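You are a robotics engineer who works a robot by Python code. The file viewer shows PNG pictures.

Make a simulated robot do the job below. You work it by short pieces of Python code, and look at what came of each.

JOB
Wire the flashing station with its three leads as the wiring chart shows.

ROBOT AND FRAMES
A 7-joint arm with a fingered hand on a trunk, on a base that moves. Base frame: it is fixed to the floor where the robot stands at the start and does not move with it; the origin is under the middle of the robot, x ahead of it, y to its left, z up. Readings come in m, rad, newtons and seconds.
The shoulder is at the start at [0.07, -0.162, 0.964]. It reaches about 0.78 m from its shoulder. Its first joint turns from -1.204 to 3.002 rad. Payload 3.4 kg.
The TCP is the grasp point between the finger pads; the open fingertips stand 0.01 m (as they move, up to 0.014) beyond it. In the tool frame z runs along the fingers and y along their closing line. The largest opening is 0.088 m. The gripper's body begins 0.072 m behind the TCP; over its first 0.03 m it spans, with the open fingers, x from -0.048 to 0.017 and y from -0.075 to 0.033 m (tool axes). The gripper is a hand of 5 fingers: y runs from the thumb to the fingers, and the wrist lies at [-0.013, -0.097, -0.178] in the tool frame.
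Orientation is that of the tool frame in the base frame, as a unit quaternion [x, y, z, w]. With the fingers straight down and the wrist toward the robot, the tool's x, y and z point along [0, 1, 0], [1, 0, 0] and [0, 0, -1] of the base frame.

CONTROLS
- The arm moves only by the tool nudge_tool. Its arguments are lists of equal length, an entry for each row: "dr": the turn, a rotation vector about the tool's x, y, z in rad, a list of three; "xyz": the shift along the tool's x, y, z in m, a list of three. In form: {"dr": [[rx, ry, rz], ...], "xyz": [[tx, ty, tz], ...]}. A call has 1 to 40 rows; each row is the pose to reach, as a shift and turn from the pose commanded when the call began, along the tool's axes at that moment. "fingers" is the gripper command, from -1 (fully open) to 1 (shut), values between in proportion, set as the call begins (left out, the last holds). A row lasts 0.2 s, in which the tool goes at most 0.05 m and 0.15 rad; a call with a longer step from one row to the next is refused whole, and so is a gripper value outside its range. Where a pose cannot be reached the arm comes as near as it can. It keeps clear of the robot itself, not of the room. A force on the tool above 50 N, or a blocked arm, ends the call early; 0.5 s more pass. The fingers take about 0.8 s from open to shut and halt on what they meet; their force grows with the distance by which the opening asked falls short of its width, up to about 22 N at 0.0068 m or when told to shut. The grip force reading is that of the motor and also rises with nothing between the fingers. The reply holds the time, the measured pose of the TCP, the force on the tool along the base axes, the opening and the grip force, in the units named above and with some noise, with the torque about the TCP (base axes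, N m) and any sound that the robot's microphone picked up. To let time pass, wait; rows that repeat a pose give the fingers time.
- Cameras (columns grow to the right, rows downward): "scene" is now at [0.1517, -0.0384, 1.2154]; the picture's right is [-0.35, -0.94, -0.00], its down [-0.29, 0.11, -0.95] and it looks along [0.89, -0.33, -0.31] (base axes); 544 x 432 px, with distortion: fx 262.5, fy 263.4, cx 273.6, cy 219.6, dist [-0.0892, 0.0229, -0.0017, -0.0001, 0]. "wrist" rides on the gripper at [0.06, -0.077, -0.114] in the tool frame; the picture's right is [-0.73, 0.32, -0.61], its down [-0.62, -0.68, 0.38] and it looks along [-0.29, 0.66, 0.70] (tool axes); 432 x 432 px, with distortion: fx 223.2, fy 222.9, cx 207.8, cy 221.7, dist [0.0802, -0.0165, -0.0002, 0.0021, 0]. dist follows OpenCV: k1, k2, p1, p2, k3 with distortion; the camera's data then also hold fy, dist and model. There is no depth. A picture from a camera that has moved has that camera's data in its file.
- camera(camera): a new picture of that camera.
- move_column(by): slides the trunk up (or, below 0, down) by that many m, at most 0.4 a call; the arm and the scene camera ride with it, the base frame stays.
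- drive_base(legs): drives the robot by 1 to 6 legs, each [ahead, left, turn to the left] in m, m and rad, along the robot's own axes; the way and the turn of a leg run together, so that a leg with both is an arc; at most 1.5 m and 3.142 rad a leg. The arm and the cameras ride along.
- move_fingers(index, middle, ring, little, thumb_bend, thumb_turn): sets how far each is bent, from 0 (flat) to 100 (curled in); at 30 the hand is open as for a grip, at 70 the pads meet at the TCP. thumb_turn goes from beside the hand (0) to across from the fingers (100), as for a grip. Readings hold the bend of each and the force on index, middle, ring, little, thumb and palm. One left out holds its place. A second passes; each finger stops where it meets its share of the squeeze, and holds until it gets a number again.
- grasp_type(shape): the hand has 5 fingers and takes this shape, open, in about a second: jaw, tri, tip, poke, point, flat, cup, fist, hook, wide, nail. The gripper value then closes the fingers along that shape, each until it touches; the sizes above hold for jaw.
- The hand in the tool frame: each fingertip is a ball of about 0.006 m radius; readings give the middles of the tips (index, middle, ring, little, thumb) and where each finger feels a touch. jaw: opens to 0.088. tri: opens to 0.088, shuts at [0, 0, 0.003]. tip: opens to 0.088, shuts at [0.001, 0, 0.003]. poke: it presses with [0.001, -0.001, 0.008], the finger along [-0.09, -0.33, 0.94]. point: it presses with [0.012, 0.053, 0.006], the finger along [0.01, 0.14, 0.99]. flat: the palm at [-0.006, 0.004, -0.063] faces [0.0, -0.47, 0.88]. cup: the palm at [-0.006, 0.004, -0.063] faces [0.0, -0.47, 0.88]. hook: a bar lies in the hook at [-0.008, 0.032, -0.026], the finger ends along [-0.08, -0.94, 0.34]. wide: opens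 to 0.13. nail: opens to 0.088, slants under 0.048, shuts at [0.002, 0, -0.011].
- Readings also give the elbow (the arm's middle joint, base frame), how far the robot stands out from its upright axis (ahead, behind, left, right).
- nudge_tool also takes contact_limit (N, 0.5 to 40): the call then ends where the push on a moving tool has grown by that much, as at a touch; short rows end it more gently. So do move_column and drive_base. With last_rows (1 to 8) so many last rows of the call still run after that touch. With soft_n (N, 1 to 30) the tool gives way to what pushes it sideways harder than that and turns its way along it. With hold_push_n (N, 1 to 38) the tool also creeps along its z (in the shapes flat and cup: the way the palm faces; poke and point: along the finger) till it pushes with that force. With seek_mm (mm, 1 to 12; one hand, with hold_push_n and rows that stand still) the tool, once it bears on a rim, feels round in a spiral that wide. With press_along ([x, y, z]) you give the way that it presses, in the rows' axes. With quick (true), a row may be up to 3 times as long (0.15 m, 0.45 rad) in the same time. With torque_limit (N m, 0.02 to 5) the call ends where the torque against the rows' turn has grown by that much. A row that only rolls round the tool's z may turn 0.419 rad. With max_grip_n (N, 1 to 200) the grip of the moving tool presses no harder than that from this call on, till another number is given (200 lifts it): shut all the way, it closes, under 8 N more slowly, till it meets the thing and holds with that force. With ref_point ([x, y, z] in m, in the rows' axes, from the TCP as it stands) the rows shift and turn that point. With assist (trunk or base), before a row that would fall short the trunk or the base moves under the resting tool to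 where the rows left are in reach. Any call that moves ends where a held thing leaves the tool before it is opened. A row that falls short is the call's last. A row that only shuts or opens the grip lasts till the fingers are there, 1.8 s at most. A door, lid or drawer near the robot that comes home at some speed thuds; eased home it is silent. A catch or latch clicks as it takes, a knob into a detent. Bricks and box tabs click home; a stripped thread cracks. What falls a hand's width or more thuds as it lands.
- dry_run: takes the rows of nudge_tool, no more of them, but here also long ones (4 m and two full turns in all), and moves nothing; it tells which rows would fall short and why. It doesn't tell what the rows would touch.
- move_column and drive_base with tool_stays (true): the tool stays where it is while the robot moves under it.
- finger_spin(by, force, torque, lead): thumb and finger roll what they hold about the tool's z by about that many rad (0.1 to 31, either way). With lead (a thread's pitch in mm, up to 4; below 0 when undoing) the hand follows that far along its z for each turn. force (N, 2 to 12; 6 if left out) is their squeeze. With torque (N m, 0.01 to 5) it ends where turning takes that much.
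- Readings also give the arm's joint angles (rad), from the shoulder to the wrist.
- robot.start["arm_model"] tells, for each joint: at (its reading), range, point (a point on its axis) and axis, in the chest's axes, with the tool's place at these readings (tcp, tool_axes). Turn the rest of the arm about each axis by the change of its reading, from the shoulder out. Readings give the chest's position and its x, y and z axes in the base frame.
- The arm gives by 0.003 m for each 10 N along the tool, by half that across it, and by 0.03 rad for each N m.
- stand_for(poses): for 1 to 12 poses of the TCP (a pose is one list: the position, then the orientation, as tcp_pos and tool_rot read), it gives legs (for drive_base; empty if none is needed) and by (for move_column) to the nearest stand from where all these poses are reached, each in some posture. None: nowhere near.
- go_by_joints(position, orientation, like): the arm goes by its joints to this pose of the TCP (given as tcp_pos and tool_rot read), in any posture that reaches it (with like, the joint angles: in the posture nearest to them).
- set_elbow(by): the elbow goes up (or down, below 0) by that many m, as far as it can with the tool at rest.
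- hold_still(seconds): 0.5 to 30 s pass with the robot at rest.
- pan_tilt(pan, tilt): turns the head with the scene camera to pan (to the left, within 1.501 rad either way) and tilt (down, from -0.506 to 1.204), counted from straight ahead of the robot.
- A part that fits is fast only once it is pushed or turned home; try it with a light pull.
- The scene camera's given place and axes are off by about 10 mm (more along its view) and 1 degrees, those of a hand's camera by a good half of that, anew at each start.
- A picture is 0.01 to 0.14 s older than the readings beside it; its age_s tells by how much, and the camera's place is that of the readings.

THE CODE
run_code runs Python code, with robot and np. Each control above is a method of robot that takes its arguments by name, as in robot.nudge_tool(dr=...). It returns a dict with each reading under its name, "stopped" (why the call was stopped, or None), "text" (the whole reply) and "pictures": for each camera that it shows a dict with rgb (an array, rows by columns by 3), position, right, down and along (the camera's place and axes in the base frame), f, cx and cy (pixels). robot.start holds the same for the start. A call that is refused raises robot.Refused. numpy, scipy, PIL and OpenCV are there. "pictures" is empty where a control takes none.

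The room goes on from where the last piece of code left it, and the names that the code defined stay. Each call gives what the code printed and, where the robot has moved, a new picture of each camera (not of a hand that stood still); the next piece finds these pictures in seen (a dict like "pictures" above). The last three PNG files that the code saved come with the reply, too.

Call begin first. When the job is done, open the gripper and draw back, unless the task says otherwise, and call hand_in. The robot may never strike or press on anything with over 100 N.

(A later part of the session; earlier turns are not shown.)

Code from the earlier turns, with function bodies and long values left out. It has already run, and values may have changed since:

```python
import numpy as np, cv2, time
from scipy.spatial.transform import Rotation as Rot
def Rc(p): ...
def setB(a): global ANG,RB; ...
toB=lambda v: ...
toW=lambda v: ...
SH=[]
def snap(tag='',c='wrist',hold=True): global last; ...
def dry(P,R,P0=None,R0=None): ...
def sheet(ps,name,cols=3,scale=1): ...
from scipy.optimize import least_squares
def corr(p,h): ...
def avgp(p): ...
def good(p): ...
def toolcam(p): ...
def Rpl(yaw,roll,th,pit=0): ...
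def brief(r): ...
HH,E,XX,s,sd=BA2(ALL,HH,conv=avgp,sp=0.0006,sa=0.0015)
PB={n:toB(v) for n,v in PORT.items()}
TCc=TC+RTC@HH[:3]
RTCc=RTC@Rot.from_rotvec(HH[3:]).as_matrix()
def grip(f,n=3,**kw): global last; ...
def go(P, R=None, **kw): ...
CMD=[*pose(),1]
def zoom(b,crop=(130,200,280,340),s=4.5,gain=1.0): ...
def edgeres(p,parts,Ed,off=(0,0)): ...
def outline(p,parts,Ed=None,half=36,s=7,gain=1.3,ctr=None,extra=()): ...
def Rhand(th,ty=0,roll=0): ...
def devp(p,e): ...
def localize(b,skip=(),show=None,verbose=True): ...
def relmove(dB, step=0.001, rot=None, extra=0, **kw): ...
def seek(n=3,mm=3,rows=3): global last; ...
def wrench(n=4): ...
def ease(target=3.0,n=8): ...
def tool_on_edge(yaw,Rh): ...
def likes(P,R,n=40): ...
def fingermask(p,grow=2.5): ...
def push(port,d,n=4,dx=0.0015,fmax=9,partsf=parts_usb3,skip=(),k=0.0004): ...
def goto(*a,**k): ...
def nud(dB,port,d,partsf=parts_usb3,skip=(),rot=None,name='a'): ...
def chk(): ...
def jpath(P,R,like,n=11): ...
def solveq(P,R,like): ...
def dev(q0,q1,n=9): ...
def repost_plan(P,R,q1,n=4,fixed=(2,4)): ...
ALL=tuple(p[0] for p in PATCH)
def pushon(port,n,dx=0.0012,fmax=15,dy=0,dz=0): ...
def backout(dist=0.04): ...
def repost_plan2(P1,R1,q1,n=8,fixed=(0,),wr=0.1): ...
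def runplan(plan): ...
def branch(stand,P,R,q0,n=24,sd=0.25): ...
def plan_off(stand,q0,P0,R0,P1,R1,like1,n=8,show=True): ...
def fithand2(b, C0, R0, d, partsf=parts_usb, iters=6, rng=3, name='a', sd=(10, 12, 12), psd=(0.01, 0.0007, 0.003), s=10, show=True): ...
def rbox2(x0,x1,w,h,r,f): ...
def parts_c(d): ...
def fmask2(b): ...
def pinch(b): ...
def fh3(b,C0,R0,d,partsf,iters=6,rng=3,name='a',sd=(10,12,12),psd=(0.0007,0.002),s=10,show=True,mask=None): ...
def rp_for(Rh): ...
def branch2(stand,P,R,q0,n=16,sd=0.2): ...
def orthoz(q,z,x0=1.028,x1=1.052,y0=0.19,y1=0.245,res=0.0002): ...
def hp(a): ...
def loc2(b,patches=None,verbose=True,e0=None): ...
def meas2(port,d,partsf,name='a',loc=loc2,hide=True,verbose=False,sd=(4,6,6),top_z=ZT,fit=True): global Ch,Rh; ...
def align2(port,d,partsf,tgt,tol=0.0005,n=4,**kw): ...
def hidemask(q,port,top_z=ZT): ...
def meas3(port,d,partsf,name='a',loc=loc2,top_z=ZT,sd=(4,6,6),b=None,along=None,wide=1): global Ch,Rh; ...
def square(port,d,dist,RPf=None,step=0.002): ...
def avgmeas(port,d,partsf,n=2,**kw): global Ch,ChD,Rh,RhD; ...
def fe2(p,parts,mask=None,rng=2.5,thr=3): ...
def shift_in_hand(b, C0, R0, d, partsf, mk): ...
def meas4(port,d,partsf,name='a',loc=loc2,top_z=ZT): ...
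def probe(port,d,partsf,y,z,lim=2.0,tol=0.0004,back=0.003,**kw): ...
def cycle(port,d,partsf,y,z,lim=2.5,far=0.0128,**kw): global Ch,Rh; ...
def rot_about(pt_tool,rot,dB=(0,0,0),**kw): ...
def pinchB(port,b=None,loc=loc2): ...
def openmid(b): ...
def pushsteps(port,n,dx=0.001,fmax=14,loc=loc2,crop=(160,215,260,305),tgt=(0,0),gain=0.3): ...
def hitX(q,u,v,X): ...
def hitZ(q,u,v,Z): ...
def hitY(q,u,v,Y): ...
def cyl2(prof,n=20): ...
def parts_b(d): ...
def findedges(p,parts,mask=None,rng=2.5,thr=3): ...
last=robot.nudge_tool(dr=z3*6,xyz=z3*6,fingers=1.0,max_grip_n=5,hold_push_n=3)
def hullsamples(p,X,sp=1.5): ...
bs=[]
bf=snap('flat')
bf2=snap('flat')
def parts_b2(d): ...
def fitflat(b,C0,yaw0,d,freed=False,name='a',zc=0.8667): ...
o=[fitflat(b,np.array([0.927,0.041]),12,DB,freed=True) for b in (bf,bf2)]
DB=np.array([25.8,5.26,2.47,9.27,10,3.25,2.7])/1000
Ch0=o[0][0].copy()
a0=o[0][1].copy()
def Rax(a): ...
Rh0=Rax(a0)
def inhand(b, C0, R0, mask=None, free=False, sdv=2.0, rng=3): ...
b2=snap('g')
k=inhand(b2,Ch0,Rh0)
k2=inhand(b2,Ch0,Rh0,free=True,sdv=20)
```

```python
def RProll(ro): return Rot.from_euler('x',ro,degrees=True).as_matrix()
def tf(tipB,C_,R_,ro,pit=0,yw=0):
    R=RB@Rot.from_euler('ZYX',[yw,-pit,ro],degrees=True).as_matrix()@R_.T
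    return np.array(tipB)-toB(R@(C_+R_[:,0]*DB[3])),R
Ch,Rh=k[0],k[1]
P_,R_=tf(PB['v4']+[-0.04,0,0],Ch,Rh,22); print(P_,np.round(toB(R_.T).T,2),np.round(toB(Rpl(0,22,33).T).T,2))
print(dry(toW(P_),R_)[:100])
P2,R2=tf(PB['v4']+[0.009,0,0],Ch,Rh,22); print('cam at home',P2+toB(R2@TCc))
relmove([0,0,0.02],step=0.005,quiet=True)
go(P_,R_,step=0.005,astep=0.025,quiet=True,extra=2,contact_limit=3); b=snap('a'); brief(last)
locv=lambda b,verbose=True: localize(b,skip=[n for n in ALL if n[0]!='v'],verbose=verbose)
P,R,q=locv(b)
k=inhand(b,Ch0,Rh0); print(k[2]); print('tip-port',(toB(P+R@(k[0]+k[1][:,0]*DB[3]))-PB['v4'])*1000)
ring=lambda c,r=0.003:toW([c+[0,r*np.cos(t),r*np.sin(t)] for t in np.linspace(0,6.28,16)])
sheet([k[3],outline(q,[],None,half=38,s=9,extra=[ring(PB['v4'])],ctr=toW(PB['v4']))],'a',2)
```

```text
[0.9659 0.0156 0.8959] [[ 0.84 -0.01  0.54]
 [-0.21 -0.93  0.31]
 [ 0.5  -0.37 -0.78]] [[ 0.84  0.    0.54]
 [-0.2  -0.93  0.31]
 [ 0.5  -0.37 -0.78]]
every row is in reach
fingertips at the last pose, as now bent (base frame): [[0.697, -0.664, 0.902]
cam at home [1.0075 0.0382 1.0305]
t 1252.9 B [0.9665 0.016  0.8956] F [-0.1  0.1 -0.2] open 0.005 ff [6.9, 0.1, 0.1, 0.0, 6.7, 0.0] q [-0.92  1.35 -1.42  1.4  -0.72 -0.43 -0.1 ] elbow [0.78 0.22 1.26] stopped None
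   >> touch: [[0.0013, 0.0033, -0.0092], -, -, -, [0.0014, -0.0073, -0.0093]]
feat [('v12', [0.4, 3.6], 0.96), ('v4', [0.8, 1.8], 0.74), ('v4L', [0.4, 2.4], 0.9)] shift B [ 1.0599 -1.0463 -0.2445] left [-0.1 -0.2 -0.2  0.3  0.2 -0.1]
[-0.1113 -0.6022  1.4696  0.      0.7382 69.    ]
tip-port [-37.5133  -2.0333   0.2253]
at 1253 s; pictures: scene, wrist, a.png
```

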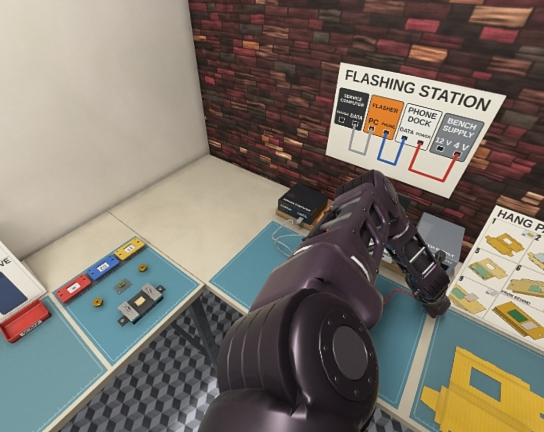

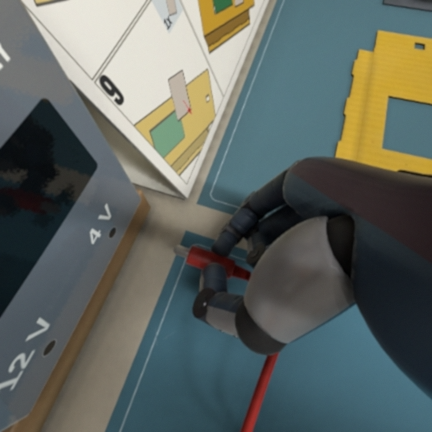

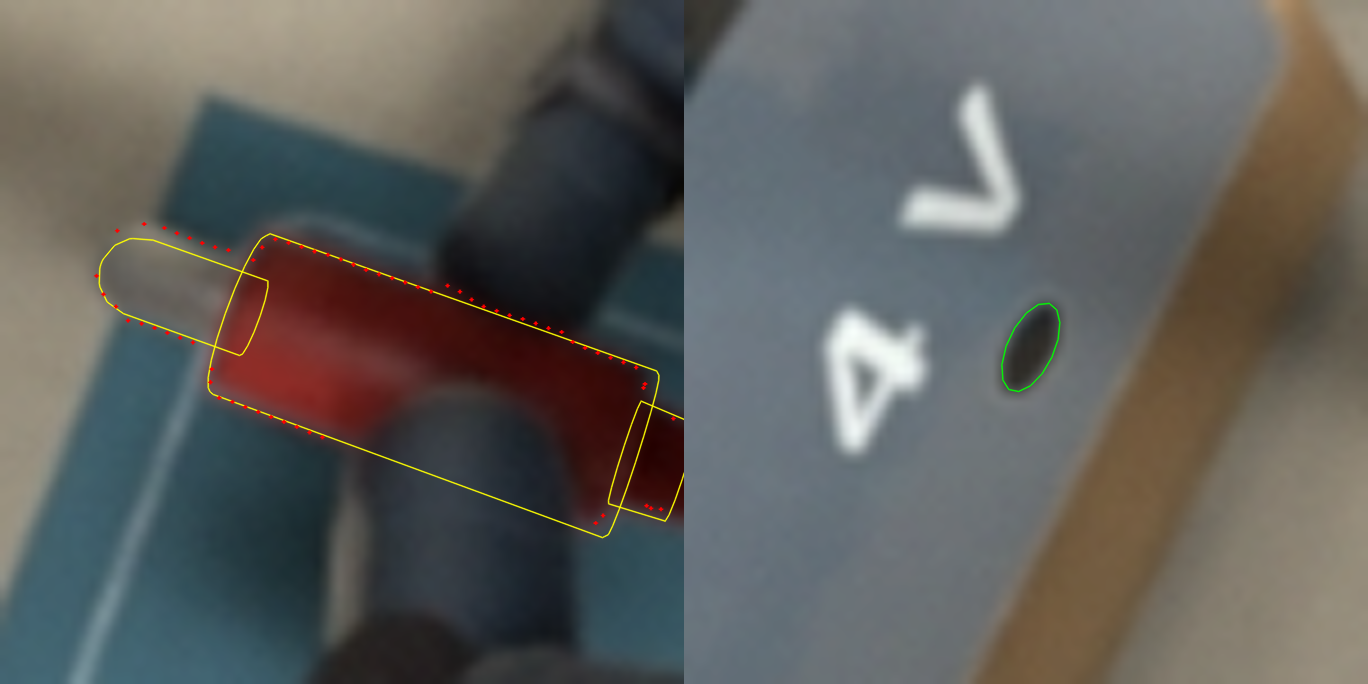

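```python
DB[2]=0.00265
def measb(port,loc,name='a',b=None,mask=False,verbose=False,top_z=1.005,free=False):
    global Ch,Rh
    if b is None: b=snap('ins')
    P,R,q=loc(b,verbose=verbose)
    k=inhand(b,Ch0,Rh0,mask=hidemask(q,port,top_z) if mask else None,free=free,sdv=6); Ch,Rh=k[0],k[1]
    off=toB(P+R@(Ch+Rh[:,0]*DB[3]))-PB[port]; a=toB(R@Rh[:,0])
    print(f"  tip-port {np.round(off*1000,1)} yaw {np.degrees(np.arctan2(a[1],a[0])):.1f} pitch {np.degrees(np.arcsin(a[2])):.1f} inhand {np.round(k[2],1)} F {np.round(toB(b['r']['mean force']),1)} ff {b['r']['finger forces'][0]},{b['r']['finger forces'][4]} q {np.round(b['r']['joint angles'],2)}")
    if name:
        parts=[P+(Ch+X@Rh.T)@R.T for X in parts_b2(DB)]; ctr=P+R@Ch
        sheet([outline(q,parts,None,half=42,s=8,extra=[ring(PB[port])],ctr=ctr,gain=1.6),outline(q,[],None,half=42,s=8,ctr=ctr,gain=1.6)],name,2)
    return off,b
relmove([0.025,0.002,0],step=0.003,quiet=True,extra=2,contact_limit=3)
off,b=measb('v4',locv,name='b',verbose=True)
relmove(np.array([-0.004,0,0])-off,step=0.002,quiet=True,extra=2,contact_limit=3)
off,b=measb('v4',locv,verbose=True)
```

```text
feat [('v12', [1.8, 1.4], 0.95), ('v4L', [1.4, 0.8], 0.81)] shift B [ 0.9304 -0.1785 -0.0392] left [-0.2 -0.1  0.1  0.1]
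  tip-port [-12.3   0.8  -0.6] yaw -0.5 pitch 0.1 inhand [ 0.  -1.2  0.9 -0.   0.7 69. ] F [-0.3  0.2  0. ] ff 8.6,8.1 q [-0.92  1.32 -1.43  1.28 -0.92 -0.37  0.12]
feat [('v12', [2.6, 2.4], 0.91)] shift B [ 1.4634 -0.5006  0.1803] left [-0.1 -0. ]
  tip-port [-4.  -1.2  0.8] yaw -2.8 pitch 0.5 inhand [ 0.2 -0.8  3.1  0.   0.8 68. ] F [-0.1  0.6 -0.3] ff 7.5,7.2 q [-0.94  1.31 -1.41  1.23 -1.   -0.35  0.2 ]
at 1258 s; pictures: scene, wrist, b.png, a.png
```

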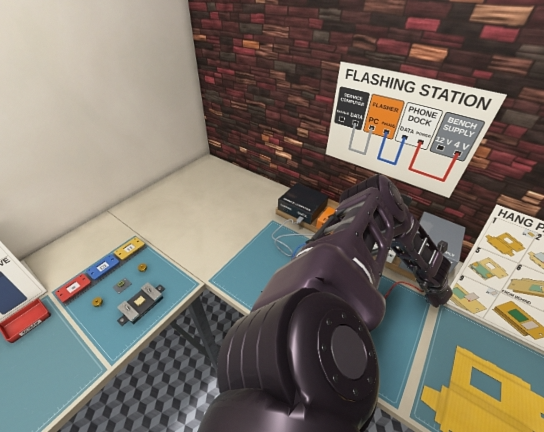

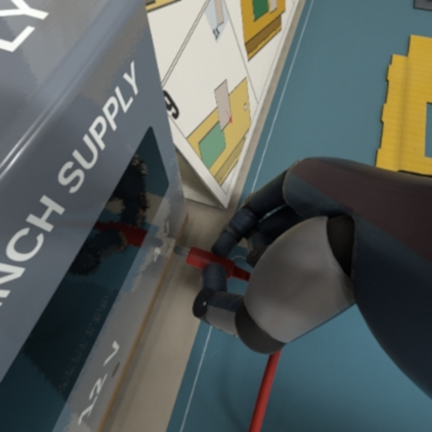

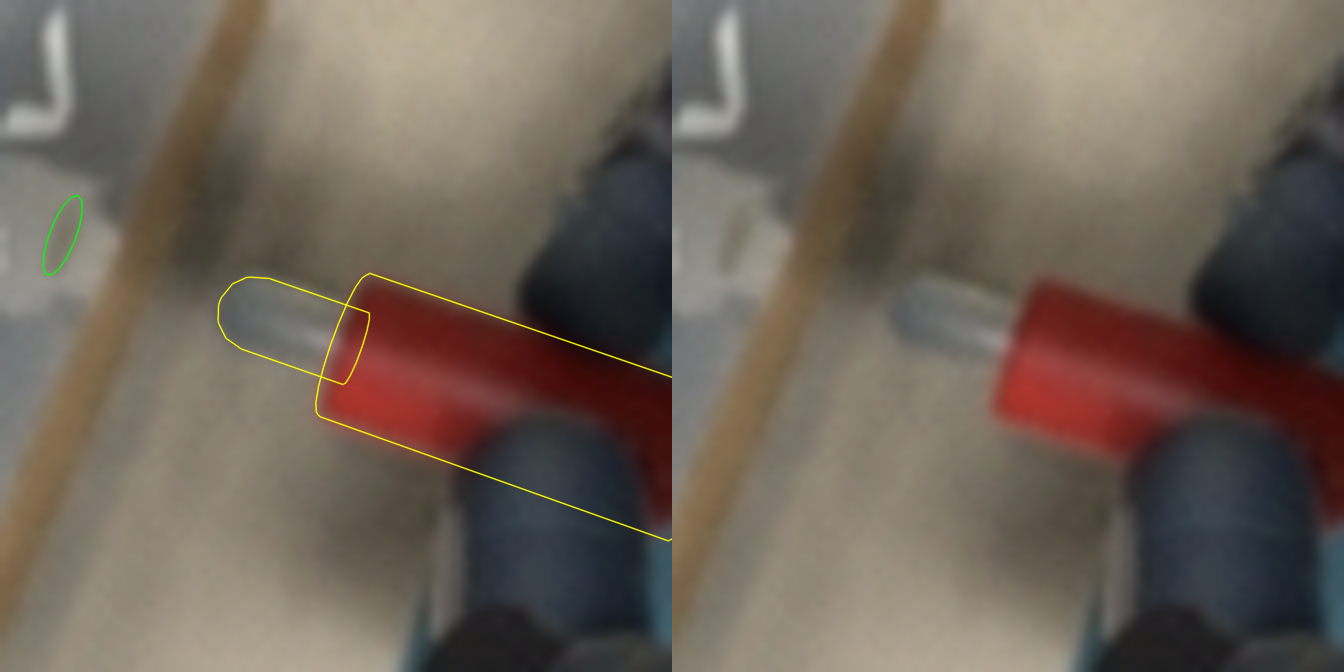

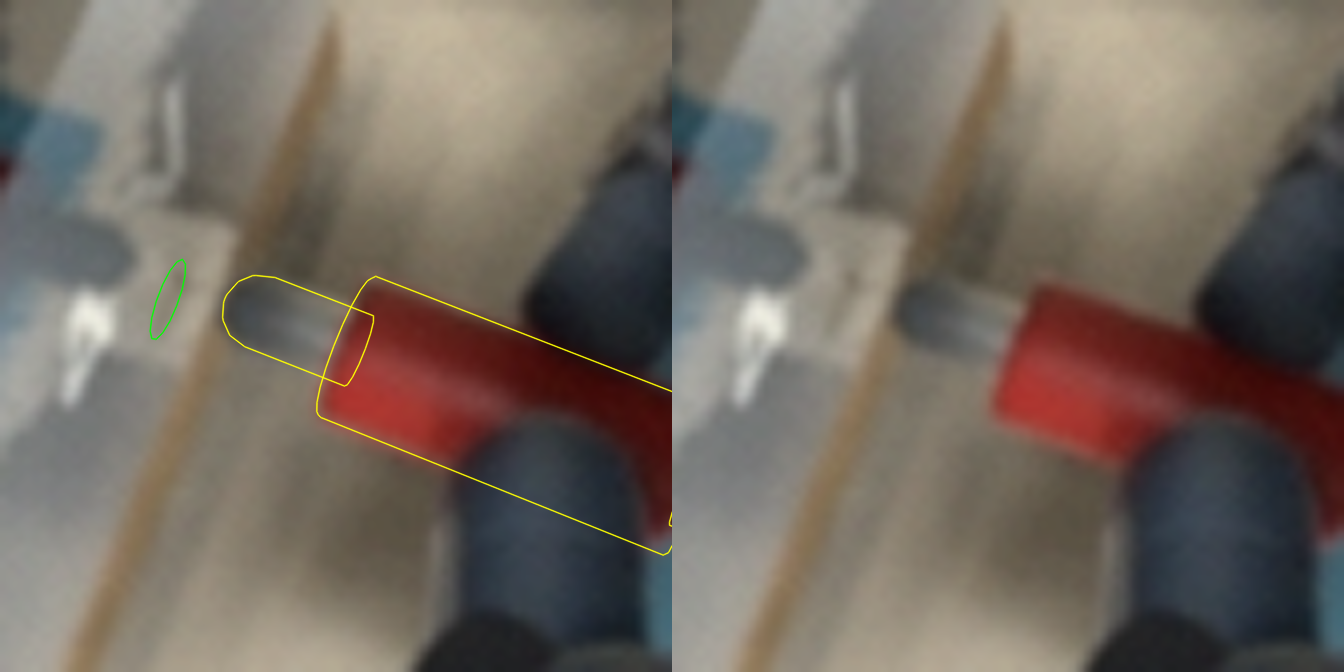

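```python
def multi(n=5):
    b=snap('m'); acc=b['rgb'].astype(float)
    for i in range(n-1): acc+=robot.camera(camera='wrist')['pictures']['wrist']['rgb']
    b['rgb']=(acc/n).round().astype(np.uint8); b['rgbf']=acc/n; return b
def enh(b,crop,s=12,lo=2,hi=98):
    x0,y0,x1,y1=crop; im=b.get('rgbf',b['rgb'].astype(float))[y0:y1,x0:x1]; a,c=np.percentile(im,[lo,hi])
    return cv2.resize(np.clip((im-a)/(c-a)*255,0,255).astype(np.uint8),None,fx=s,fy=s,interpolation=cv2.INTER_CUBIC)
b=multi(6); off,b=measb('v4',locv,b=b,name=None,verbose=True,free=True)
sheet([enh(b,(135,215,205,280),13)],'a',1)
```

```text
feat [('v12', [-0.2, 5.8], 0.9)] shift B [ 1.0279 -1.9109 -0.2109] left [ 0.  -0.1]
  tip-port [-5.3 -3.9 -9.5] yaw -8.0 pitch -25.9 inhand [  1.   -0.8   2.7 -26.9   0.5  63. ] F [-0.2  0.1 -0.2] ff 7.4,7.2 q [-0.94  1.31 -1.41  1.23 -1.01 -0.35  0.21]
at 1258 s; pictures: scene, wrist, a.png
```

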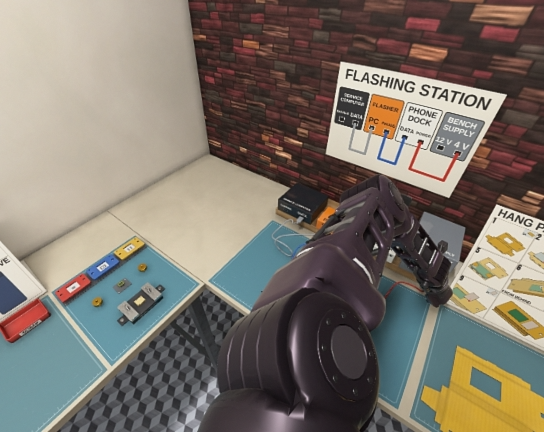

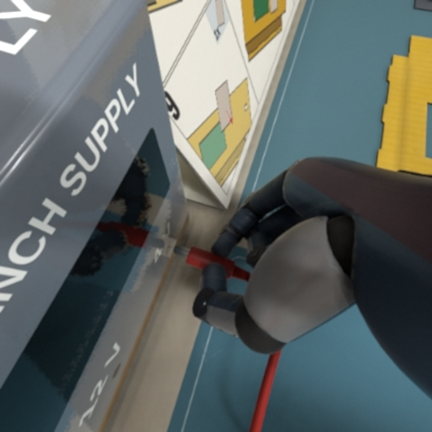

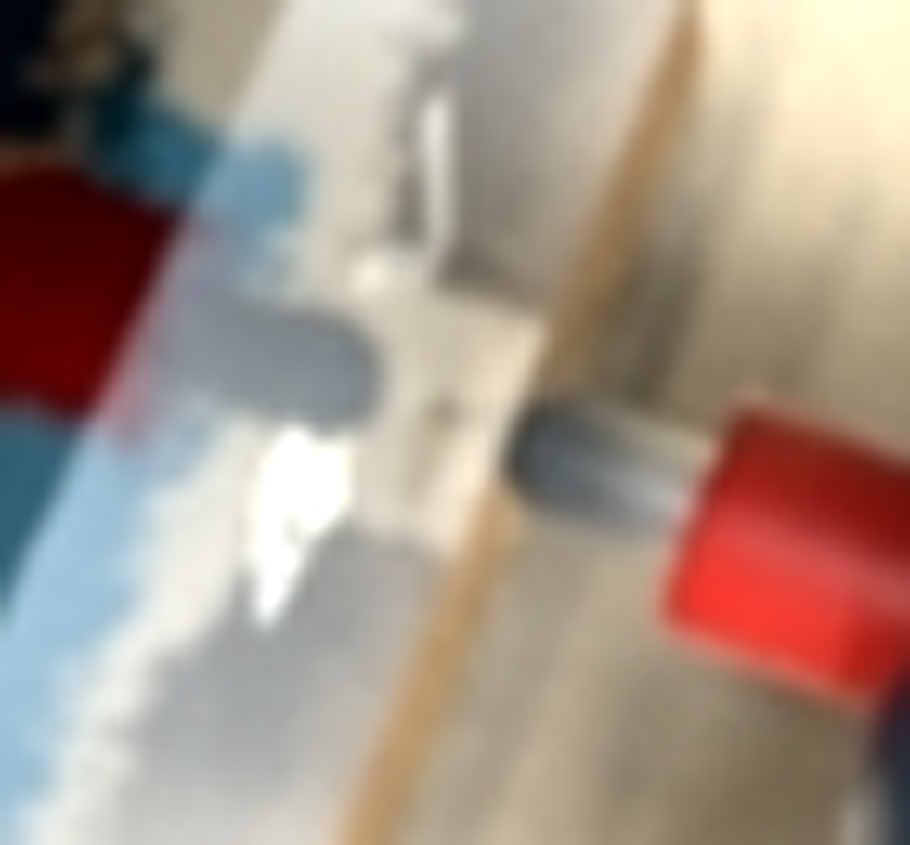

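```python
SHV=np.array([0.001,-0.0005,0.0])
def locfix(b,verbose=False):
    q=corr(devp(avgp(b),np.r_[toW(SHV),0,0,0]),HH); R=Rc(q)@RTCc.T
    return q['position']-R@TCc,R,q
relmove([0.001,0.001,-0.0008],step=0.001,quiet=True,extra=1)
off,b=measb('v4',locfix,name=None)
relmove([0.008,0,0],step=0.0007,contact_limit=2.5,quiet=True); brief(last)
b=multi(4); off,b=measb('v4',locfix,b=b,name='b',mask=True)
sheet([enh(b,(145,215,235,290),10)],'a',1)
```

```text
tip-port [-3.1 -0.2 -0. ] yaw -2.6 pitch 0.5 inhand [ 0.1 -0.8  2.9 -0.   0.7 70. ] F [ 0.2  0.1 -0.1] ff 7.4,7.1 q [-0.94  1.31 -1.41  1.22 -1.01 -0.35  0.21]
t 1262.4 B [1.0065 0.0174 0.8962] F [-1.4  0.6  0.4] open 0.0045 ff [11.6, 0.0, 0.0, 0.0, 11.3, 0.1] q [-0.95  1.3  -1.4   1.19 -1.07 -0.34  0.26] elbow [0.77 0.21 1.24] stopped stopped in row 9: the force on the tool changed by as much as was asked; the commanded pose now lies on the row's line, as far along as the tool got
   >> touch: [[0.002, 0.0033, -0.0079], -, -, -, [0.0032, -0.0066, -0.0081]]
   >> stopped in row 9: the force on the tool changed by as much as was asked; the commanded pose now lies on the row's line, as far along as the tool got
  tip-port [ 1.8 -0.6  0.6] yaw -2.2 pitch 0.4 inhand [-0.4 -0.9  2.7 -0.   0.8 57. ] F [-1.8  0.9  0.4] ff 7.3,7.7 q [-0.95  1.3  -1.4   1.19 -1.07 -0.34  0.26]
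at 1263 s; pictures: scene, wrist, b.png, a.png
```

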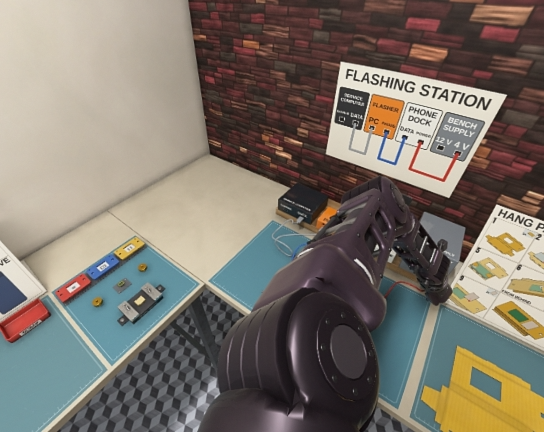

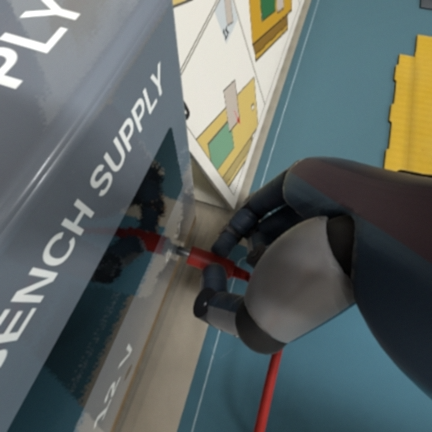

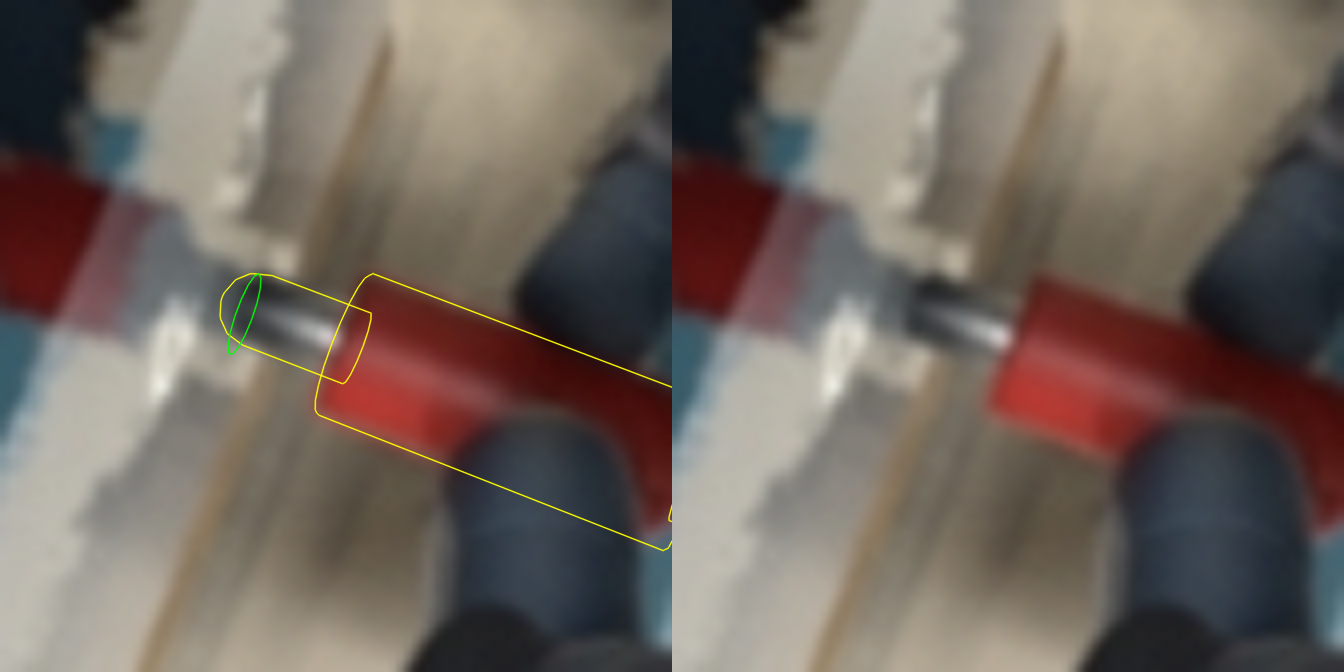

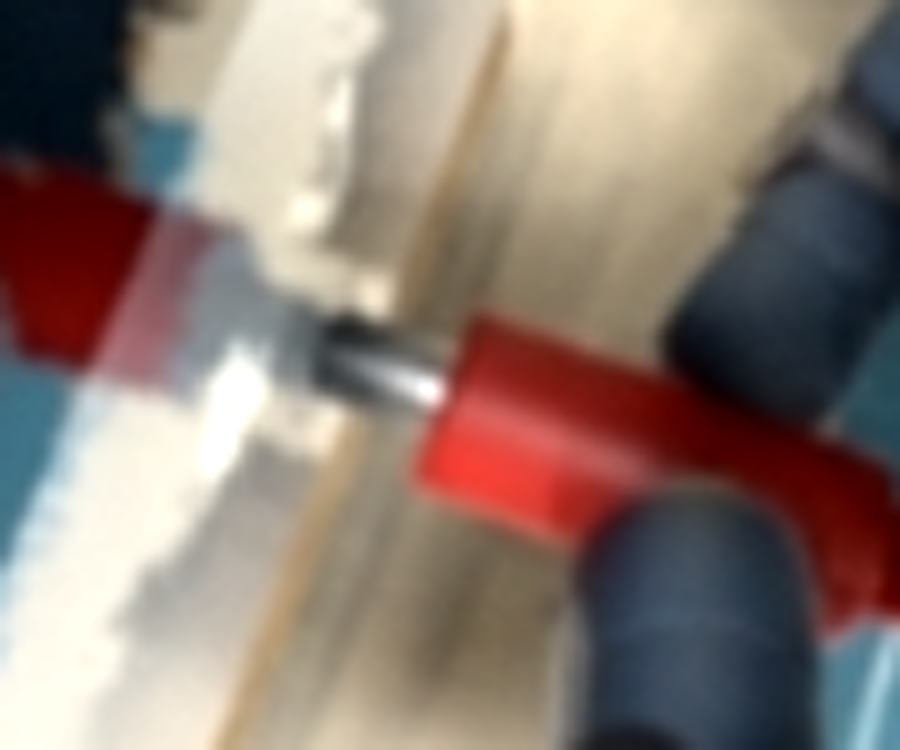

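```python
def stepin(port,loc,n,dx=0.001,fmax=6,k=0.0005,crop=(145,215,235,290),top_z=1.005):
    ims=[]; heard=False
    for i in range(n):
        F=toB(last['mean force']); d=np.clip(np.sign(F[1:])*np.maximum(np.abs(F[1:])-0.3,0)*k,-0.0006,0.0006)
        r=goto(CMD[0]+toW([dx,d[0],d[1]]),CMD[1],step=0.0005,extra=1,quiet=True)
        off,b=measb(port,loc,name=None,mask=True,top_z=top_z); T=b['r'].get('touch'); print('      d',np.round(d*1000,1),'touch',T[0],T[4]) if T else None
        ims.append(enh(b,crop,5)); F=toB(last['mean force'])
        tx=r['text']+'\n'+b['r']['text']
        if 'heard' in tx: heard=True; print('HEARD',[l for l in tx.split('\n') if 'heard' in l]); break
        if -F[0]>fmax or np.abs(F[1:]).max()>3.5: break
    sheet(ims[-6:],'a',3); return heard
stepin('v4',locfix,4,fmax=5)
```

```text
tip-port [ 1.8 -0.5  1. ] yaw -3.1 pitch 0.6 inhand [-0.2 -1.1  3.5 -0.   0.8 56. ] F [-1.4  0.7 -0.3] ff 8.0,7.6 q [-0.95  1.3  -1.4   1.19 -1.07 -0.34  0.26]
      d [0.3 0.1] touch [0.0024, 0.0031, -0.008] [0.0025, -0.0069, -0.0075]
  tip-port [2.4 0.3 1.1] yaw -4.7 pitch 0.9 inhand [-0.8 -0.7  5.3 -0.   0.8 54. ] F [-3.   1.4  0.1] ff 15.6,15.6 q [-0.96  1.3  -1.39  1.18 -1.08 -0.33  0.28]
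      d [ 0.2 -0. ] touch [0.0016, 0.0031, -0.0073] [0.0038, -0.0069, -0.0067]
  tip-port [2.4 0.3 0.9] yaw -4.7 pitch 0.9 inhand [-1.1 -0.6  5.2 -0.   0.9 57. ] F [-6.3  1.2 -0.7] ff 16.4,15.9 q [-0.96  1.3  -1.39  1.18 -1.1  -0.33  0.29]
      d [0.5 0. ] touch [0.0022, 0.0027, -0.0068] [0.0042, -0.0067, -0.0068]
at 1268 s; pictures: scene, wrist, a.png
```

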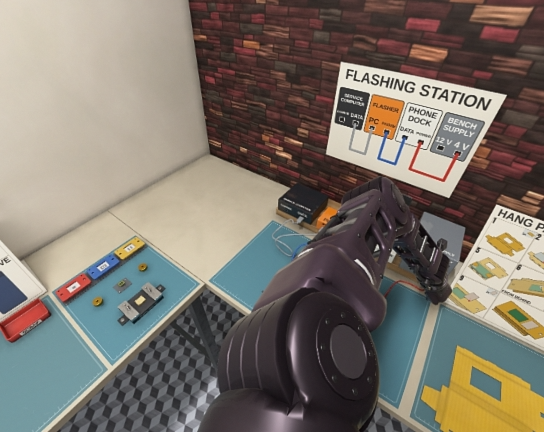

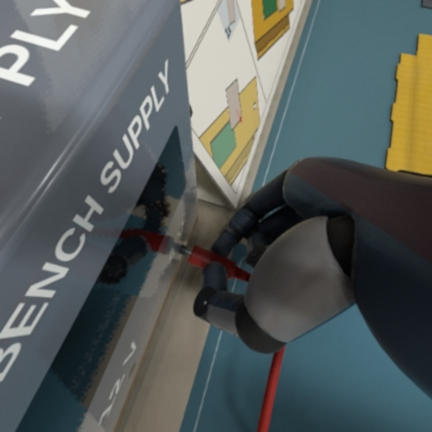

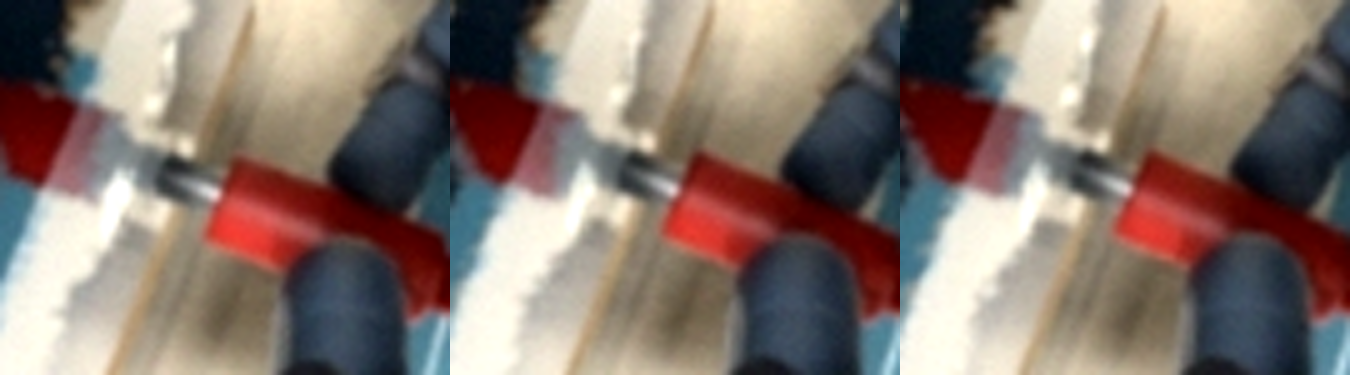

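```python
def pinchpos(port,loc,n=3):
    vs=[];Fs=[];Ts=[]
    for i in range(n):
        b=snap('p'); P,R,q=loc(b); T=b['r']['touch']; m=(np.array(T[0])+T[4])/2; Ts.append(np.r_[T[0],T[4]])
        vs.append(toB(P+R@m)-PB[port]); Fs.append(toB(b['r']['mean force']))
    print('touch-port',np.round(np.mean(vs,0)*1000,1),'F',np.round(np.mean(Fs,0),1),'T',np.round(np.mean(Ts,0)*1000,1),'tips',b['r']['fingertips'][0],b['r']['fingertips'][4],b['r']['finger forces'])
    return np.mean(vs,0),np.mean(Fs,0)
v,F=pinchpos('v4',locfix)
T=bf['r']['touch']; T2=bf2['r']['touch']; m=(np.array(T[0])+T[4]+T2[0]+T2[4])/4; print('at pick: touch mid in plug frame',Rh0.T@(m-Ch0)*1000)
off,b=measb('v4',locfix,mask=True); P,R,q=locfix(b); print('axis at pinch',(toB(P+R@(Ch-Rh[:,0]*0.014))-PB['v4'])*1000)
```

```text
touch-port [-18.4   1.6  -1.7] F [-6.4  1.6 -0.7] T [ 2.1  2.8 -7.2  4.5 -7.2 -7.1] tips [0.003, 0.0069, -0.0103] [0.0017, -0.0112, -0.0117] [16.4, 0.0, 0.0, 0.0, 15.9, 0.0]
at pick: touch mid in plug frame [-14.6268  -1.1886  -0.6569]
  tip-port [2.5 0.4 0.9] yaw -4.6 pitch 0.9 inhand [-1.  -0.6  5.1 -0.   0.8 55. ] F [-6.3  1.8 -1. ] ff 16.4,15.9 q [-0.96  1.3  -1.39  1.18 -1.1  -0.33  0.29]
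axis at pinch [-20.7117   2.242    0.5223]
at 1270 s; pictures: scene, wrist, a.png
```

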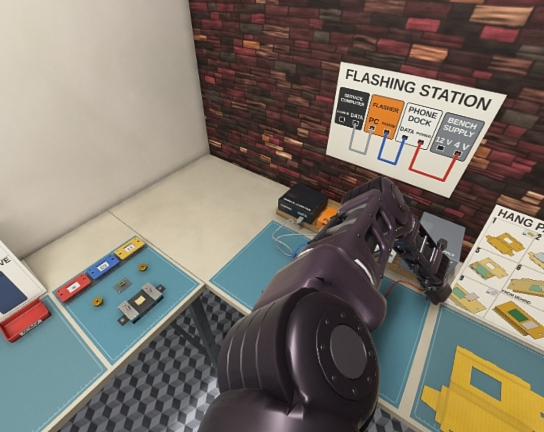

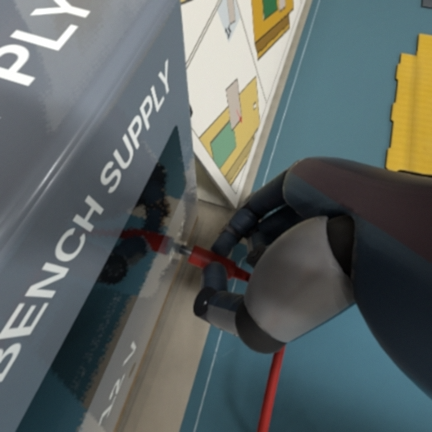

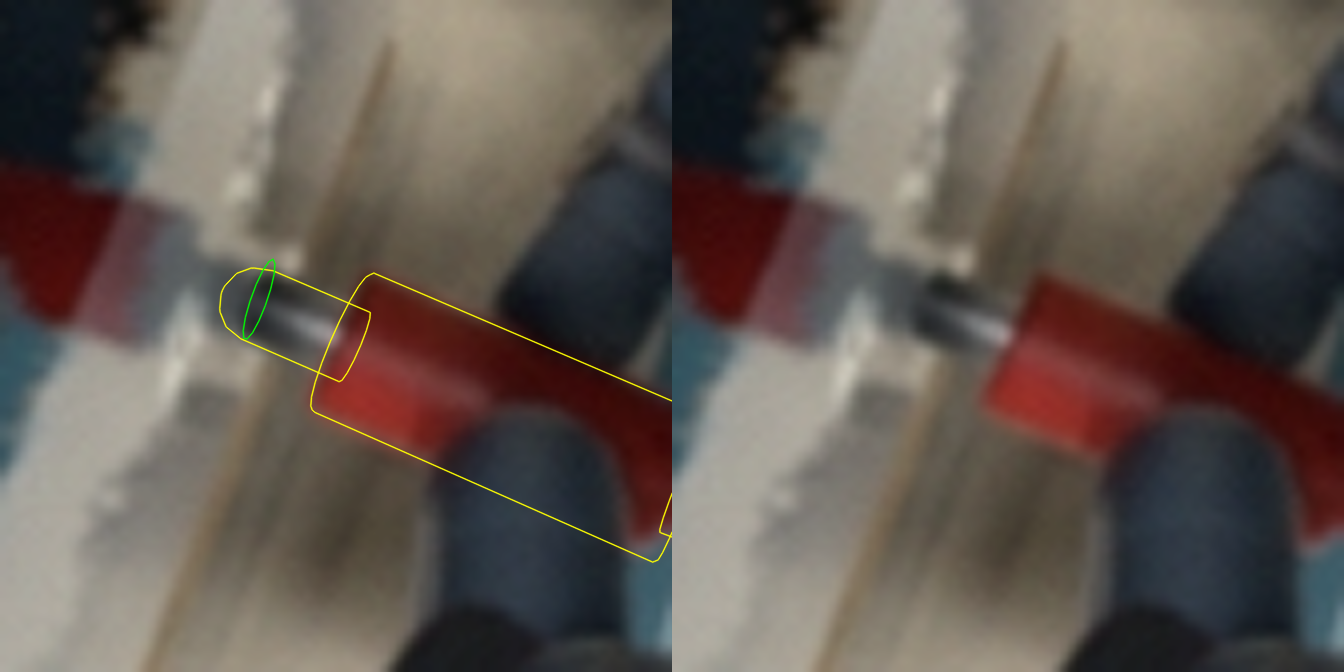

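```python
for i in range(2):
    relmove([0,-0.001,0.0005],step=0.0005,extra=1,quiet=True)
    v,F=pinchpos('v4',locfix,2); off,b=measb('v4',locfix,mask=True)
```

```text
touch-port [-19.    1.1  -1. ] F [-5.8  1.4 -1.3] T [ 2.1  3.1 -7.   3.4 -7.  -8.2] tips [0.003, 0.0069, -0.0103] [0.0017, -0.0112, -0.0117] [17.3, 0.0, 0.0, 0.1, 16.3, 0.0]
  tip-port [2.  0.3 1.6] yaw -3.7 pitch 0.6 inhand [-0.9 -0.6  4.3 -0.   0.8 58. ] F [-5.9  0.9 -0.8] ff 17.3,16.5 q [-0.9   1.3  -1.47  1.18 -1.1  -0.35  0.32]
touch-port [-19.2   0.7  -1.3] F [-5.1  1.8 -0.4] T [ 2.   3.2 -6.7  4.  -6.8 -7.6] tips [0.003, 0.0069, -0.0103] [0.0017, -0.0112, -0.0117] [17.2, 0.0, 0.0, 0.0, 17.0, 0.0]
  tip-port [3.  0.2 1.5] yaw -3.4 pitch 0.6 inhand [-0.  -0.5  4.1 -0.   0.8 58. ] F [-4.6  1.6 -0.5] ff 17.2,17.0 q [-0.9   1.3  -1.47  1.18 -1.1  -0.35  0.32]
at 1275 s; pictures: scene, wrist, a.png
```

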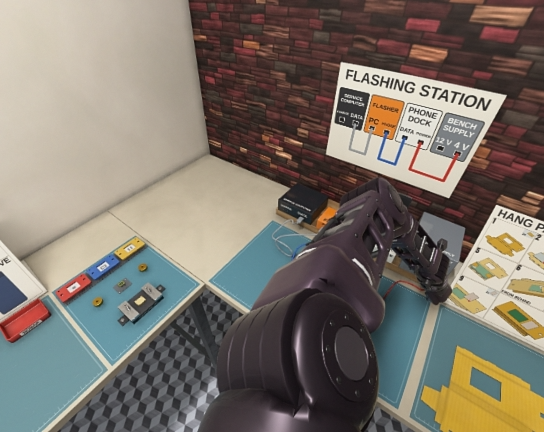

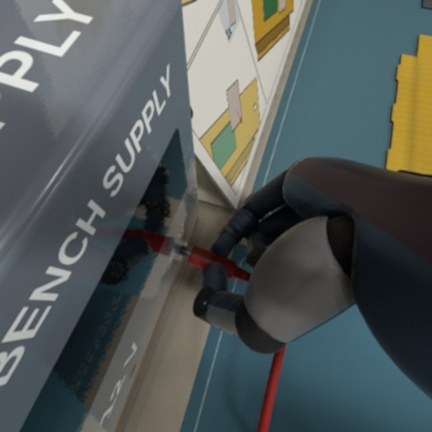

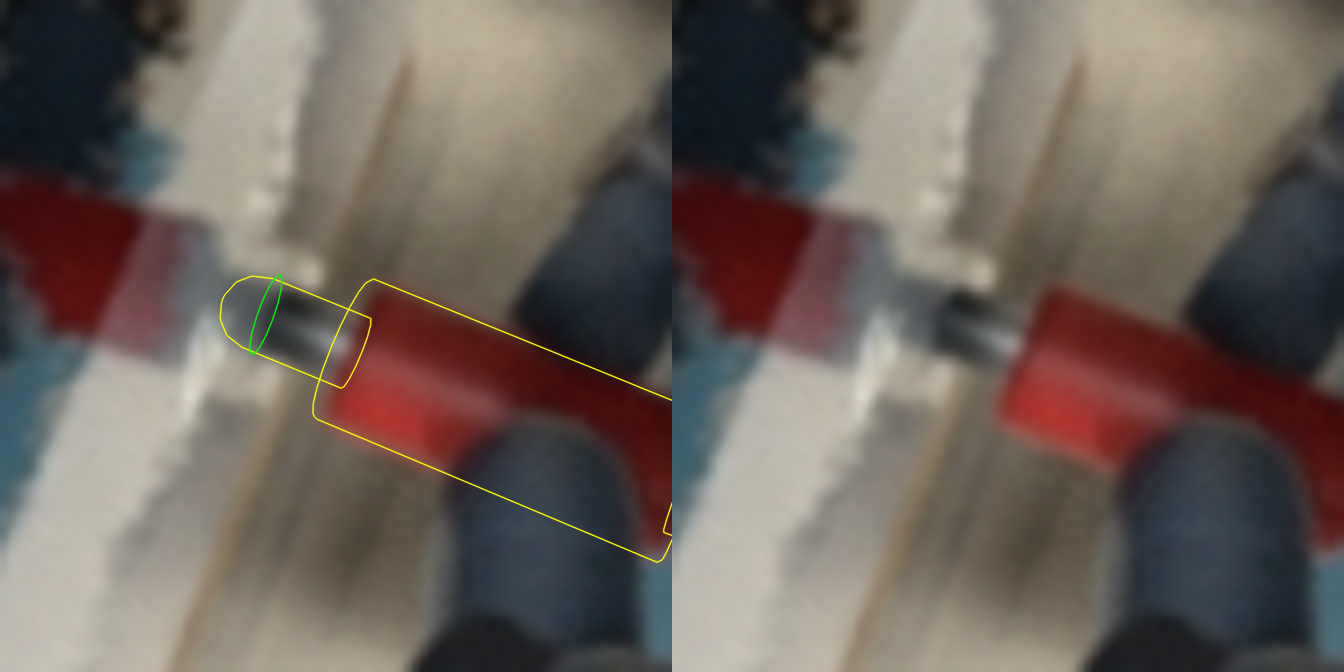

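```python
def push2(port,loc,n,dx=0.001,fmax=12,tgt=(-0.0005,-0.001),gain=0.3,crop=(145,215,235,290),v=None):
    ims=[]; heard=False
    for i in range(n):
        d=np.zeros(2) if v is None else np.clip(gain*(np.array(tgt)-v[1:]),-0.0005,0.0005)
        r=goto(CMD[0]+toW([dx,d[0],d[1]]),CMD[1],step=0.0005,extra=1,quiet=True); tx=r['text']
        n0=len(SH); v,F=pinchpos(port,loc,2); tx+='\n'.join(b['r']['text'] for b in SH[n0:]); ims.append(enh(SH[-1],crop,5))
        if 'heard' in tx: heard=True; print('HEARD',[l for l in tx.split('\n') if 'heard' in l]); break
        if -F[0]>fmax or np.abs(F[1:]).max()>3.5 or np.abs(v[1:]-tgt).max()>0.0035: break
    sheet(ims[-6:],'a',3); return heard,v
h,v=push2('v4',locfix,4,v=v,fmax=11)
```

```text
touch-port [-18.6  -0.3  -1.7] F [-6.2  2.2 -0.5] T [ 2.   3.2 -6.6  3.2 -6.8 -7.6] tips [0.0025, 0.0061, -0.0101] [0.0017, -0.0112, -0.0117] [17.3, 0.0, 0.0, 0.0, 17.2, 0.0]
touch-port [-16.4  -1.8  -1.9] F [-7.5  1.7 -0.6] T [ 2.6  3.3 -7.2  2.9 -7.  -6.8] tips [0.0025, 0.0061, -0.0101] [0.0017, -0.0112, -0.0117] [17.2, 0.0, 0.0, 0.1, 17.3, 0.1]
touch-port [-16.5  -1.2  -0.1] F [-7.7  0.9 -0.3] T [ 2.1  2.8 -8.   2.1 -6.9 -9. ] tips [0.0025, 0.0061, -0.0101] [0.0017, -0.0112, -0.0117] [16.8, 0.0, 0.0, 0.0, 16.5, 0.0]
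touch-port [-16.9  -1.6  -0. ] F [-8.7  1.2 -0.7] T [ 2.   3.6 -8.3  1.8 -6.8 -9.4] tips [0.0025, 0.0061, -0.0101] [0.0017, -0.0112, -0.0117] [16.9, 0.1, 0.0, 0.1, 16.5, 0.0]
at 1282 s; pictures: scene, wrist, a.png
```

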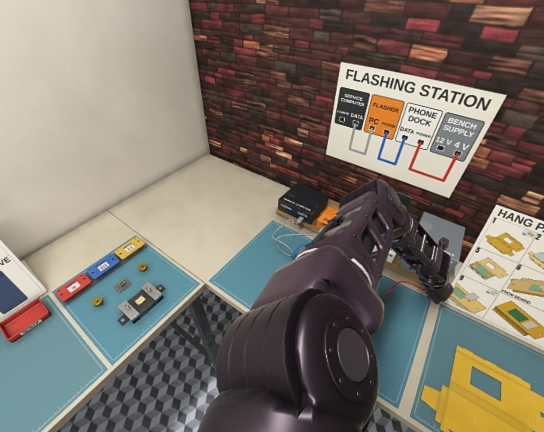

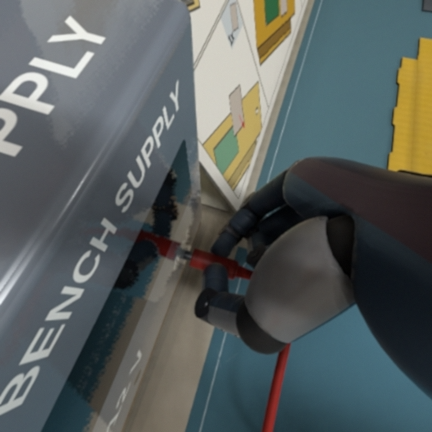

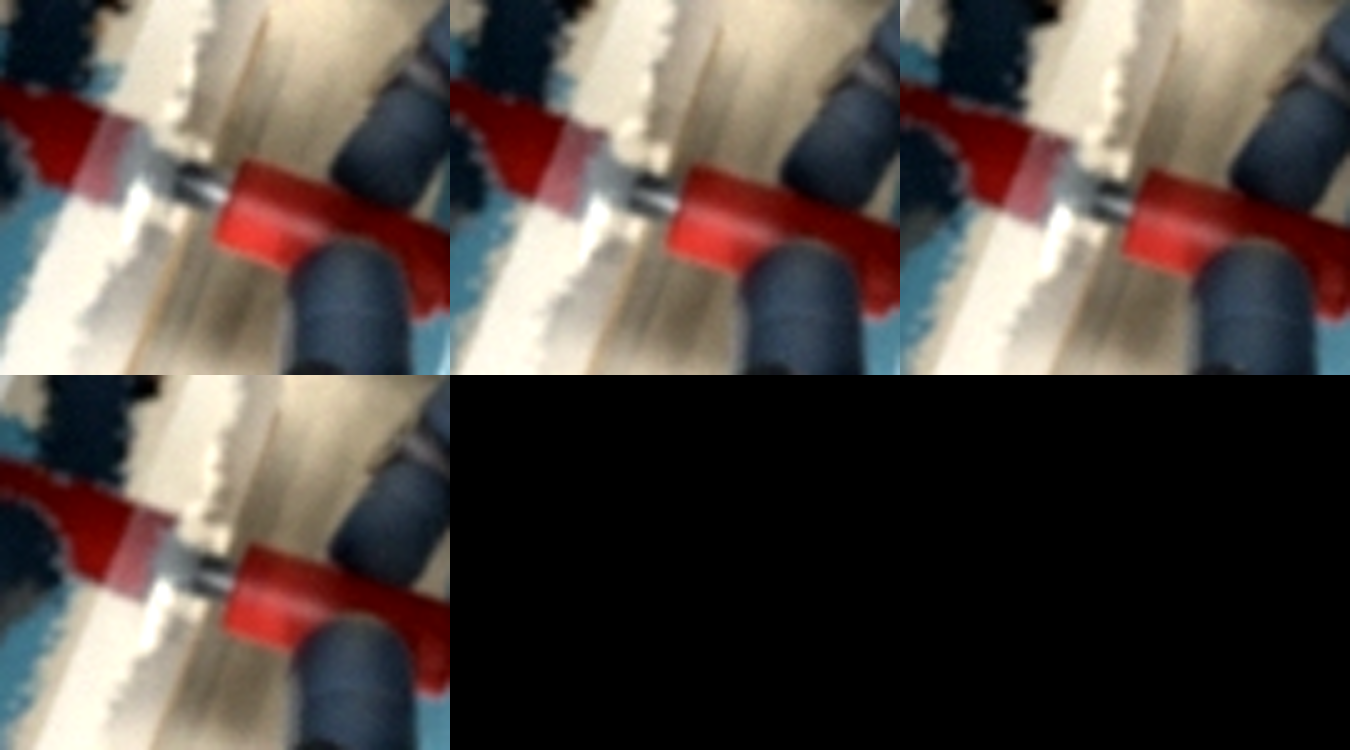

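```python
h,v=push2('v4',locfix,5,v=v,fmax=13.5,tgt=(-0.0006,-0.0007))
```

```text
touch-port [-17.   -0.6  -0.1] F [-9.5  1.1  1. ] T [ 2.2  2.6 -7.9  2.1 -7.2 -8.8] tips [0.0031, 0.0057, -0.0112] [0.0017, -0.0112, -0.0117] [16.6, 0.1, 0.0, 0.0, 17.0, 0.0]
touch-port [-16.6  -0.8  -0.6] F [-10.7   0.8   0.9] T [ 2.   3.4 -7.4  2.6 -7.  -8.8] tips [0.0031, 0.0057, -0.0112] [0.0017, -0.0112, -0.0117] [16.8, 0.0, 0.0, 0.0, 16.8, 0.0]
touch-port [-16.7  -0.7  -0.7] F [-12.6   1.7   1.1] T [ 0.9  3.  -7.4  3.  -7.2 -9. ] tips [0.0031, 0.0057, -0.0112] [0.0017, -0.0112, -0.0117] [16.7, 0.1, 0.1, 0.0, 17.9, 0.0]
touch-port [-13.6  -0.8   0.5] F [-9.   1.8  0.6] T [ 2.1  2.8 -8.3  2.8 -6.9 -8.7] tips [0.0031, 0.0057, -0.0112] [0.0032, -0.0114, -0.0121] [16.3, 0.0, 0.1, 0.1, 17.9, 0.0]
   >> heard: snap
touch-port [-13.1   0.4  -0.3] F [-8.9  1.3  1.6] T [ 1.6  2.8 -8.4  2.8 -6.8 -9.2] tips [0.0031, 0.0057, -0.0112] [0.0032, -0.0114, -0.0121] [16.4, 0.0, 0.0, 0.0, 18.1, 0.0]
HEARD ['heard: snaptime_s: 1291.8']
at 1292 s; pictures: scene, wrist, a.png
```

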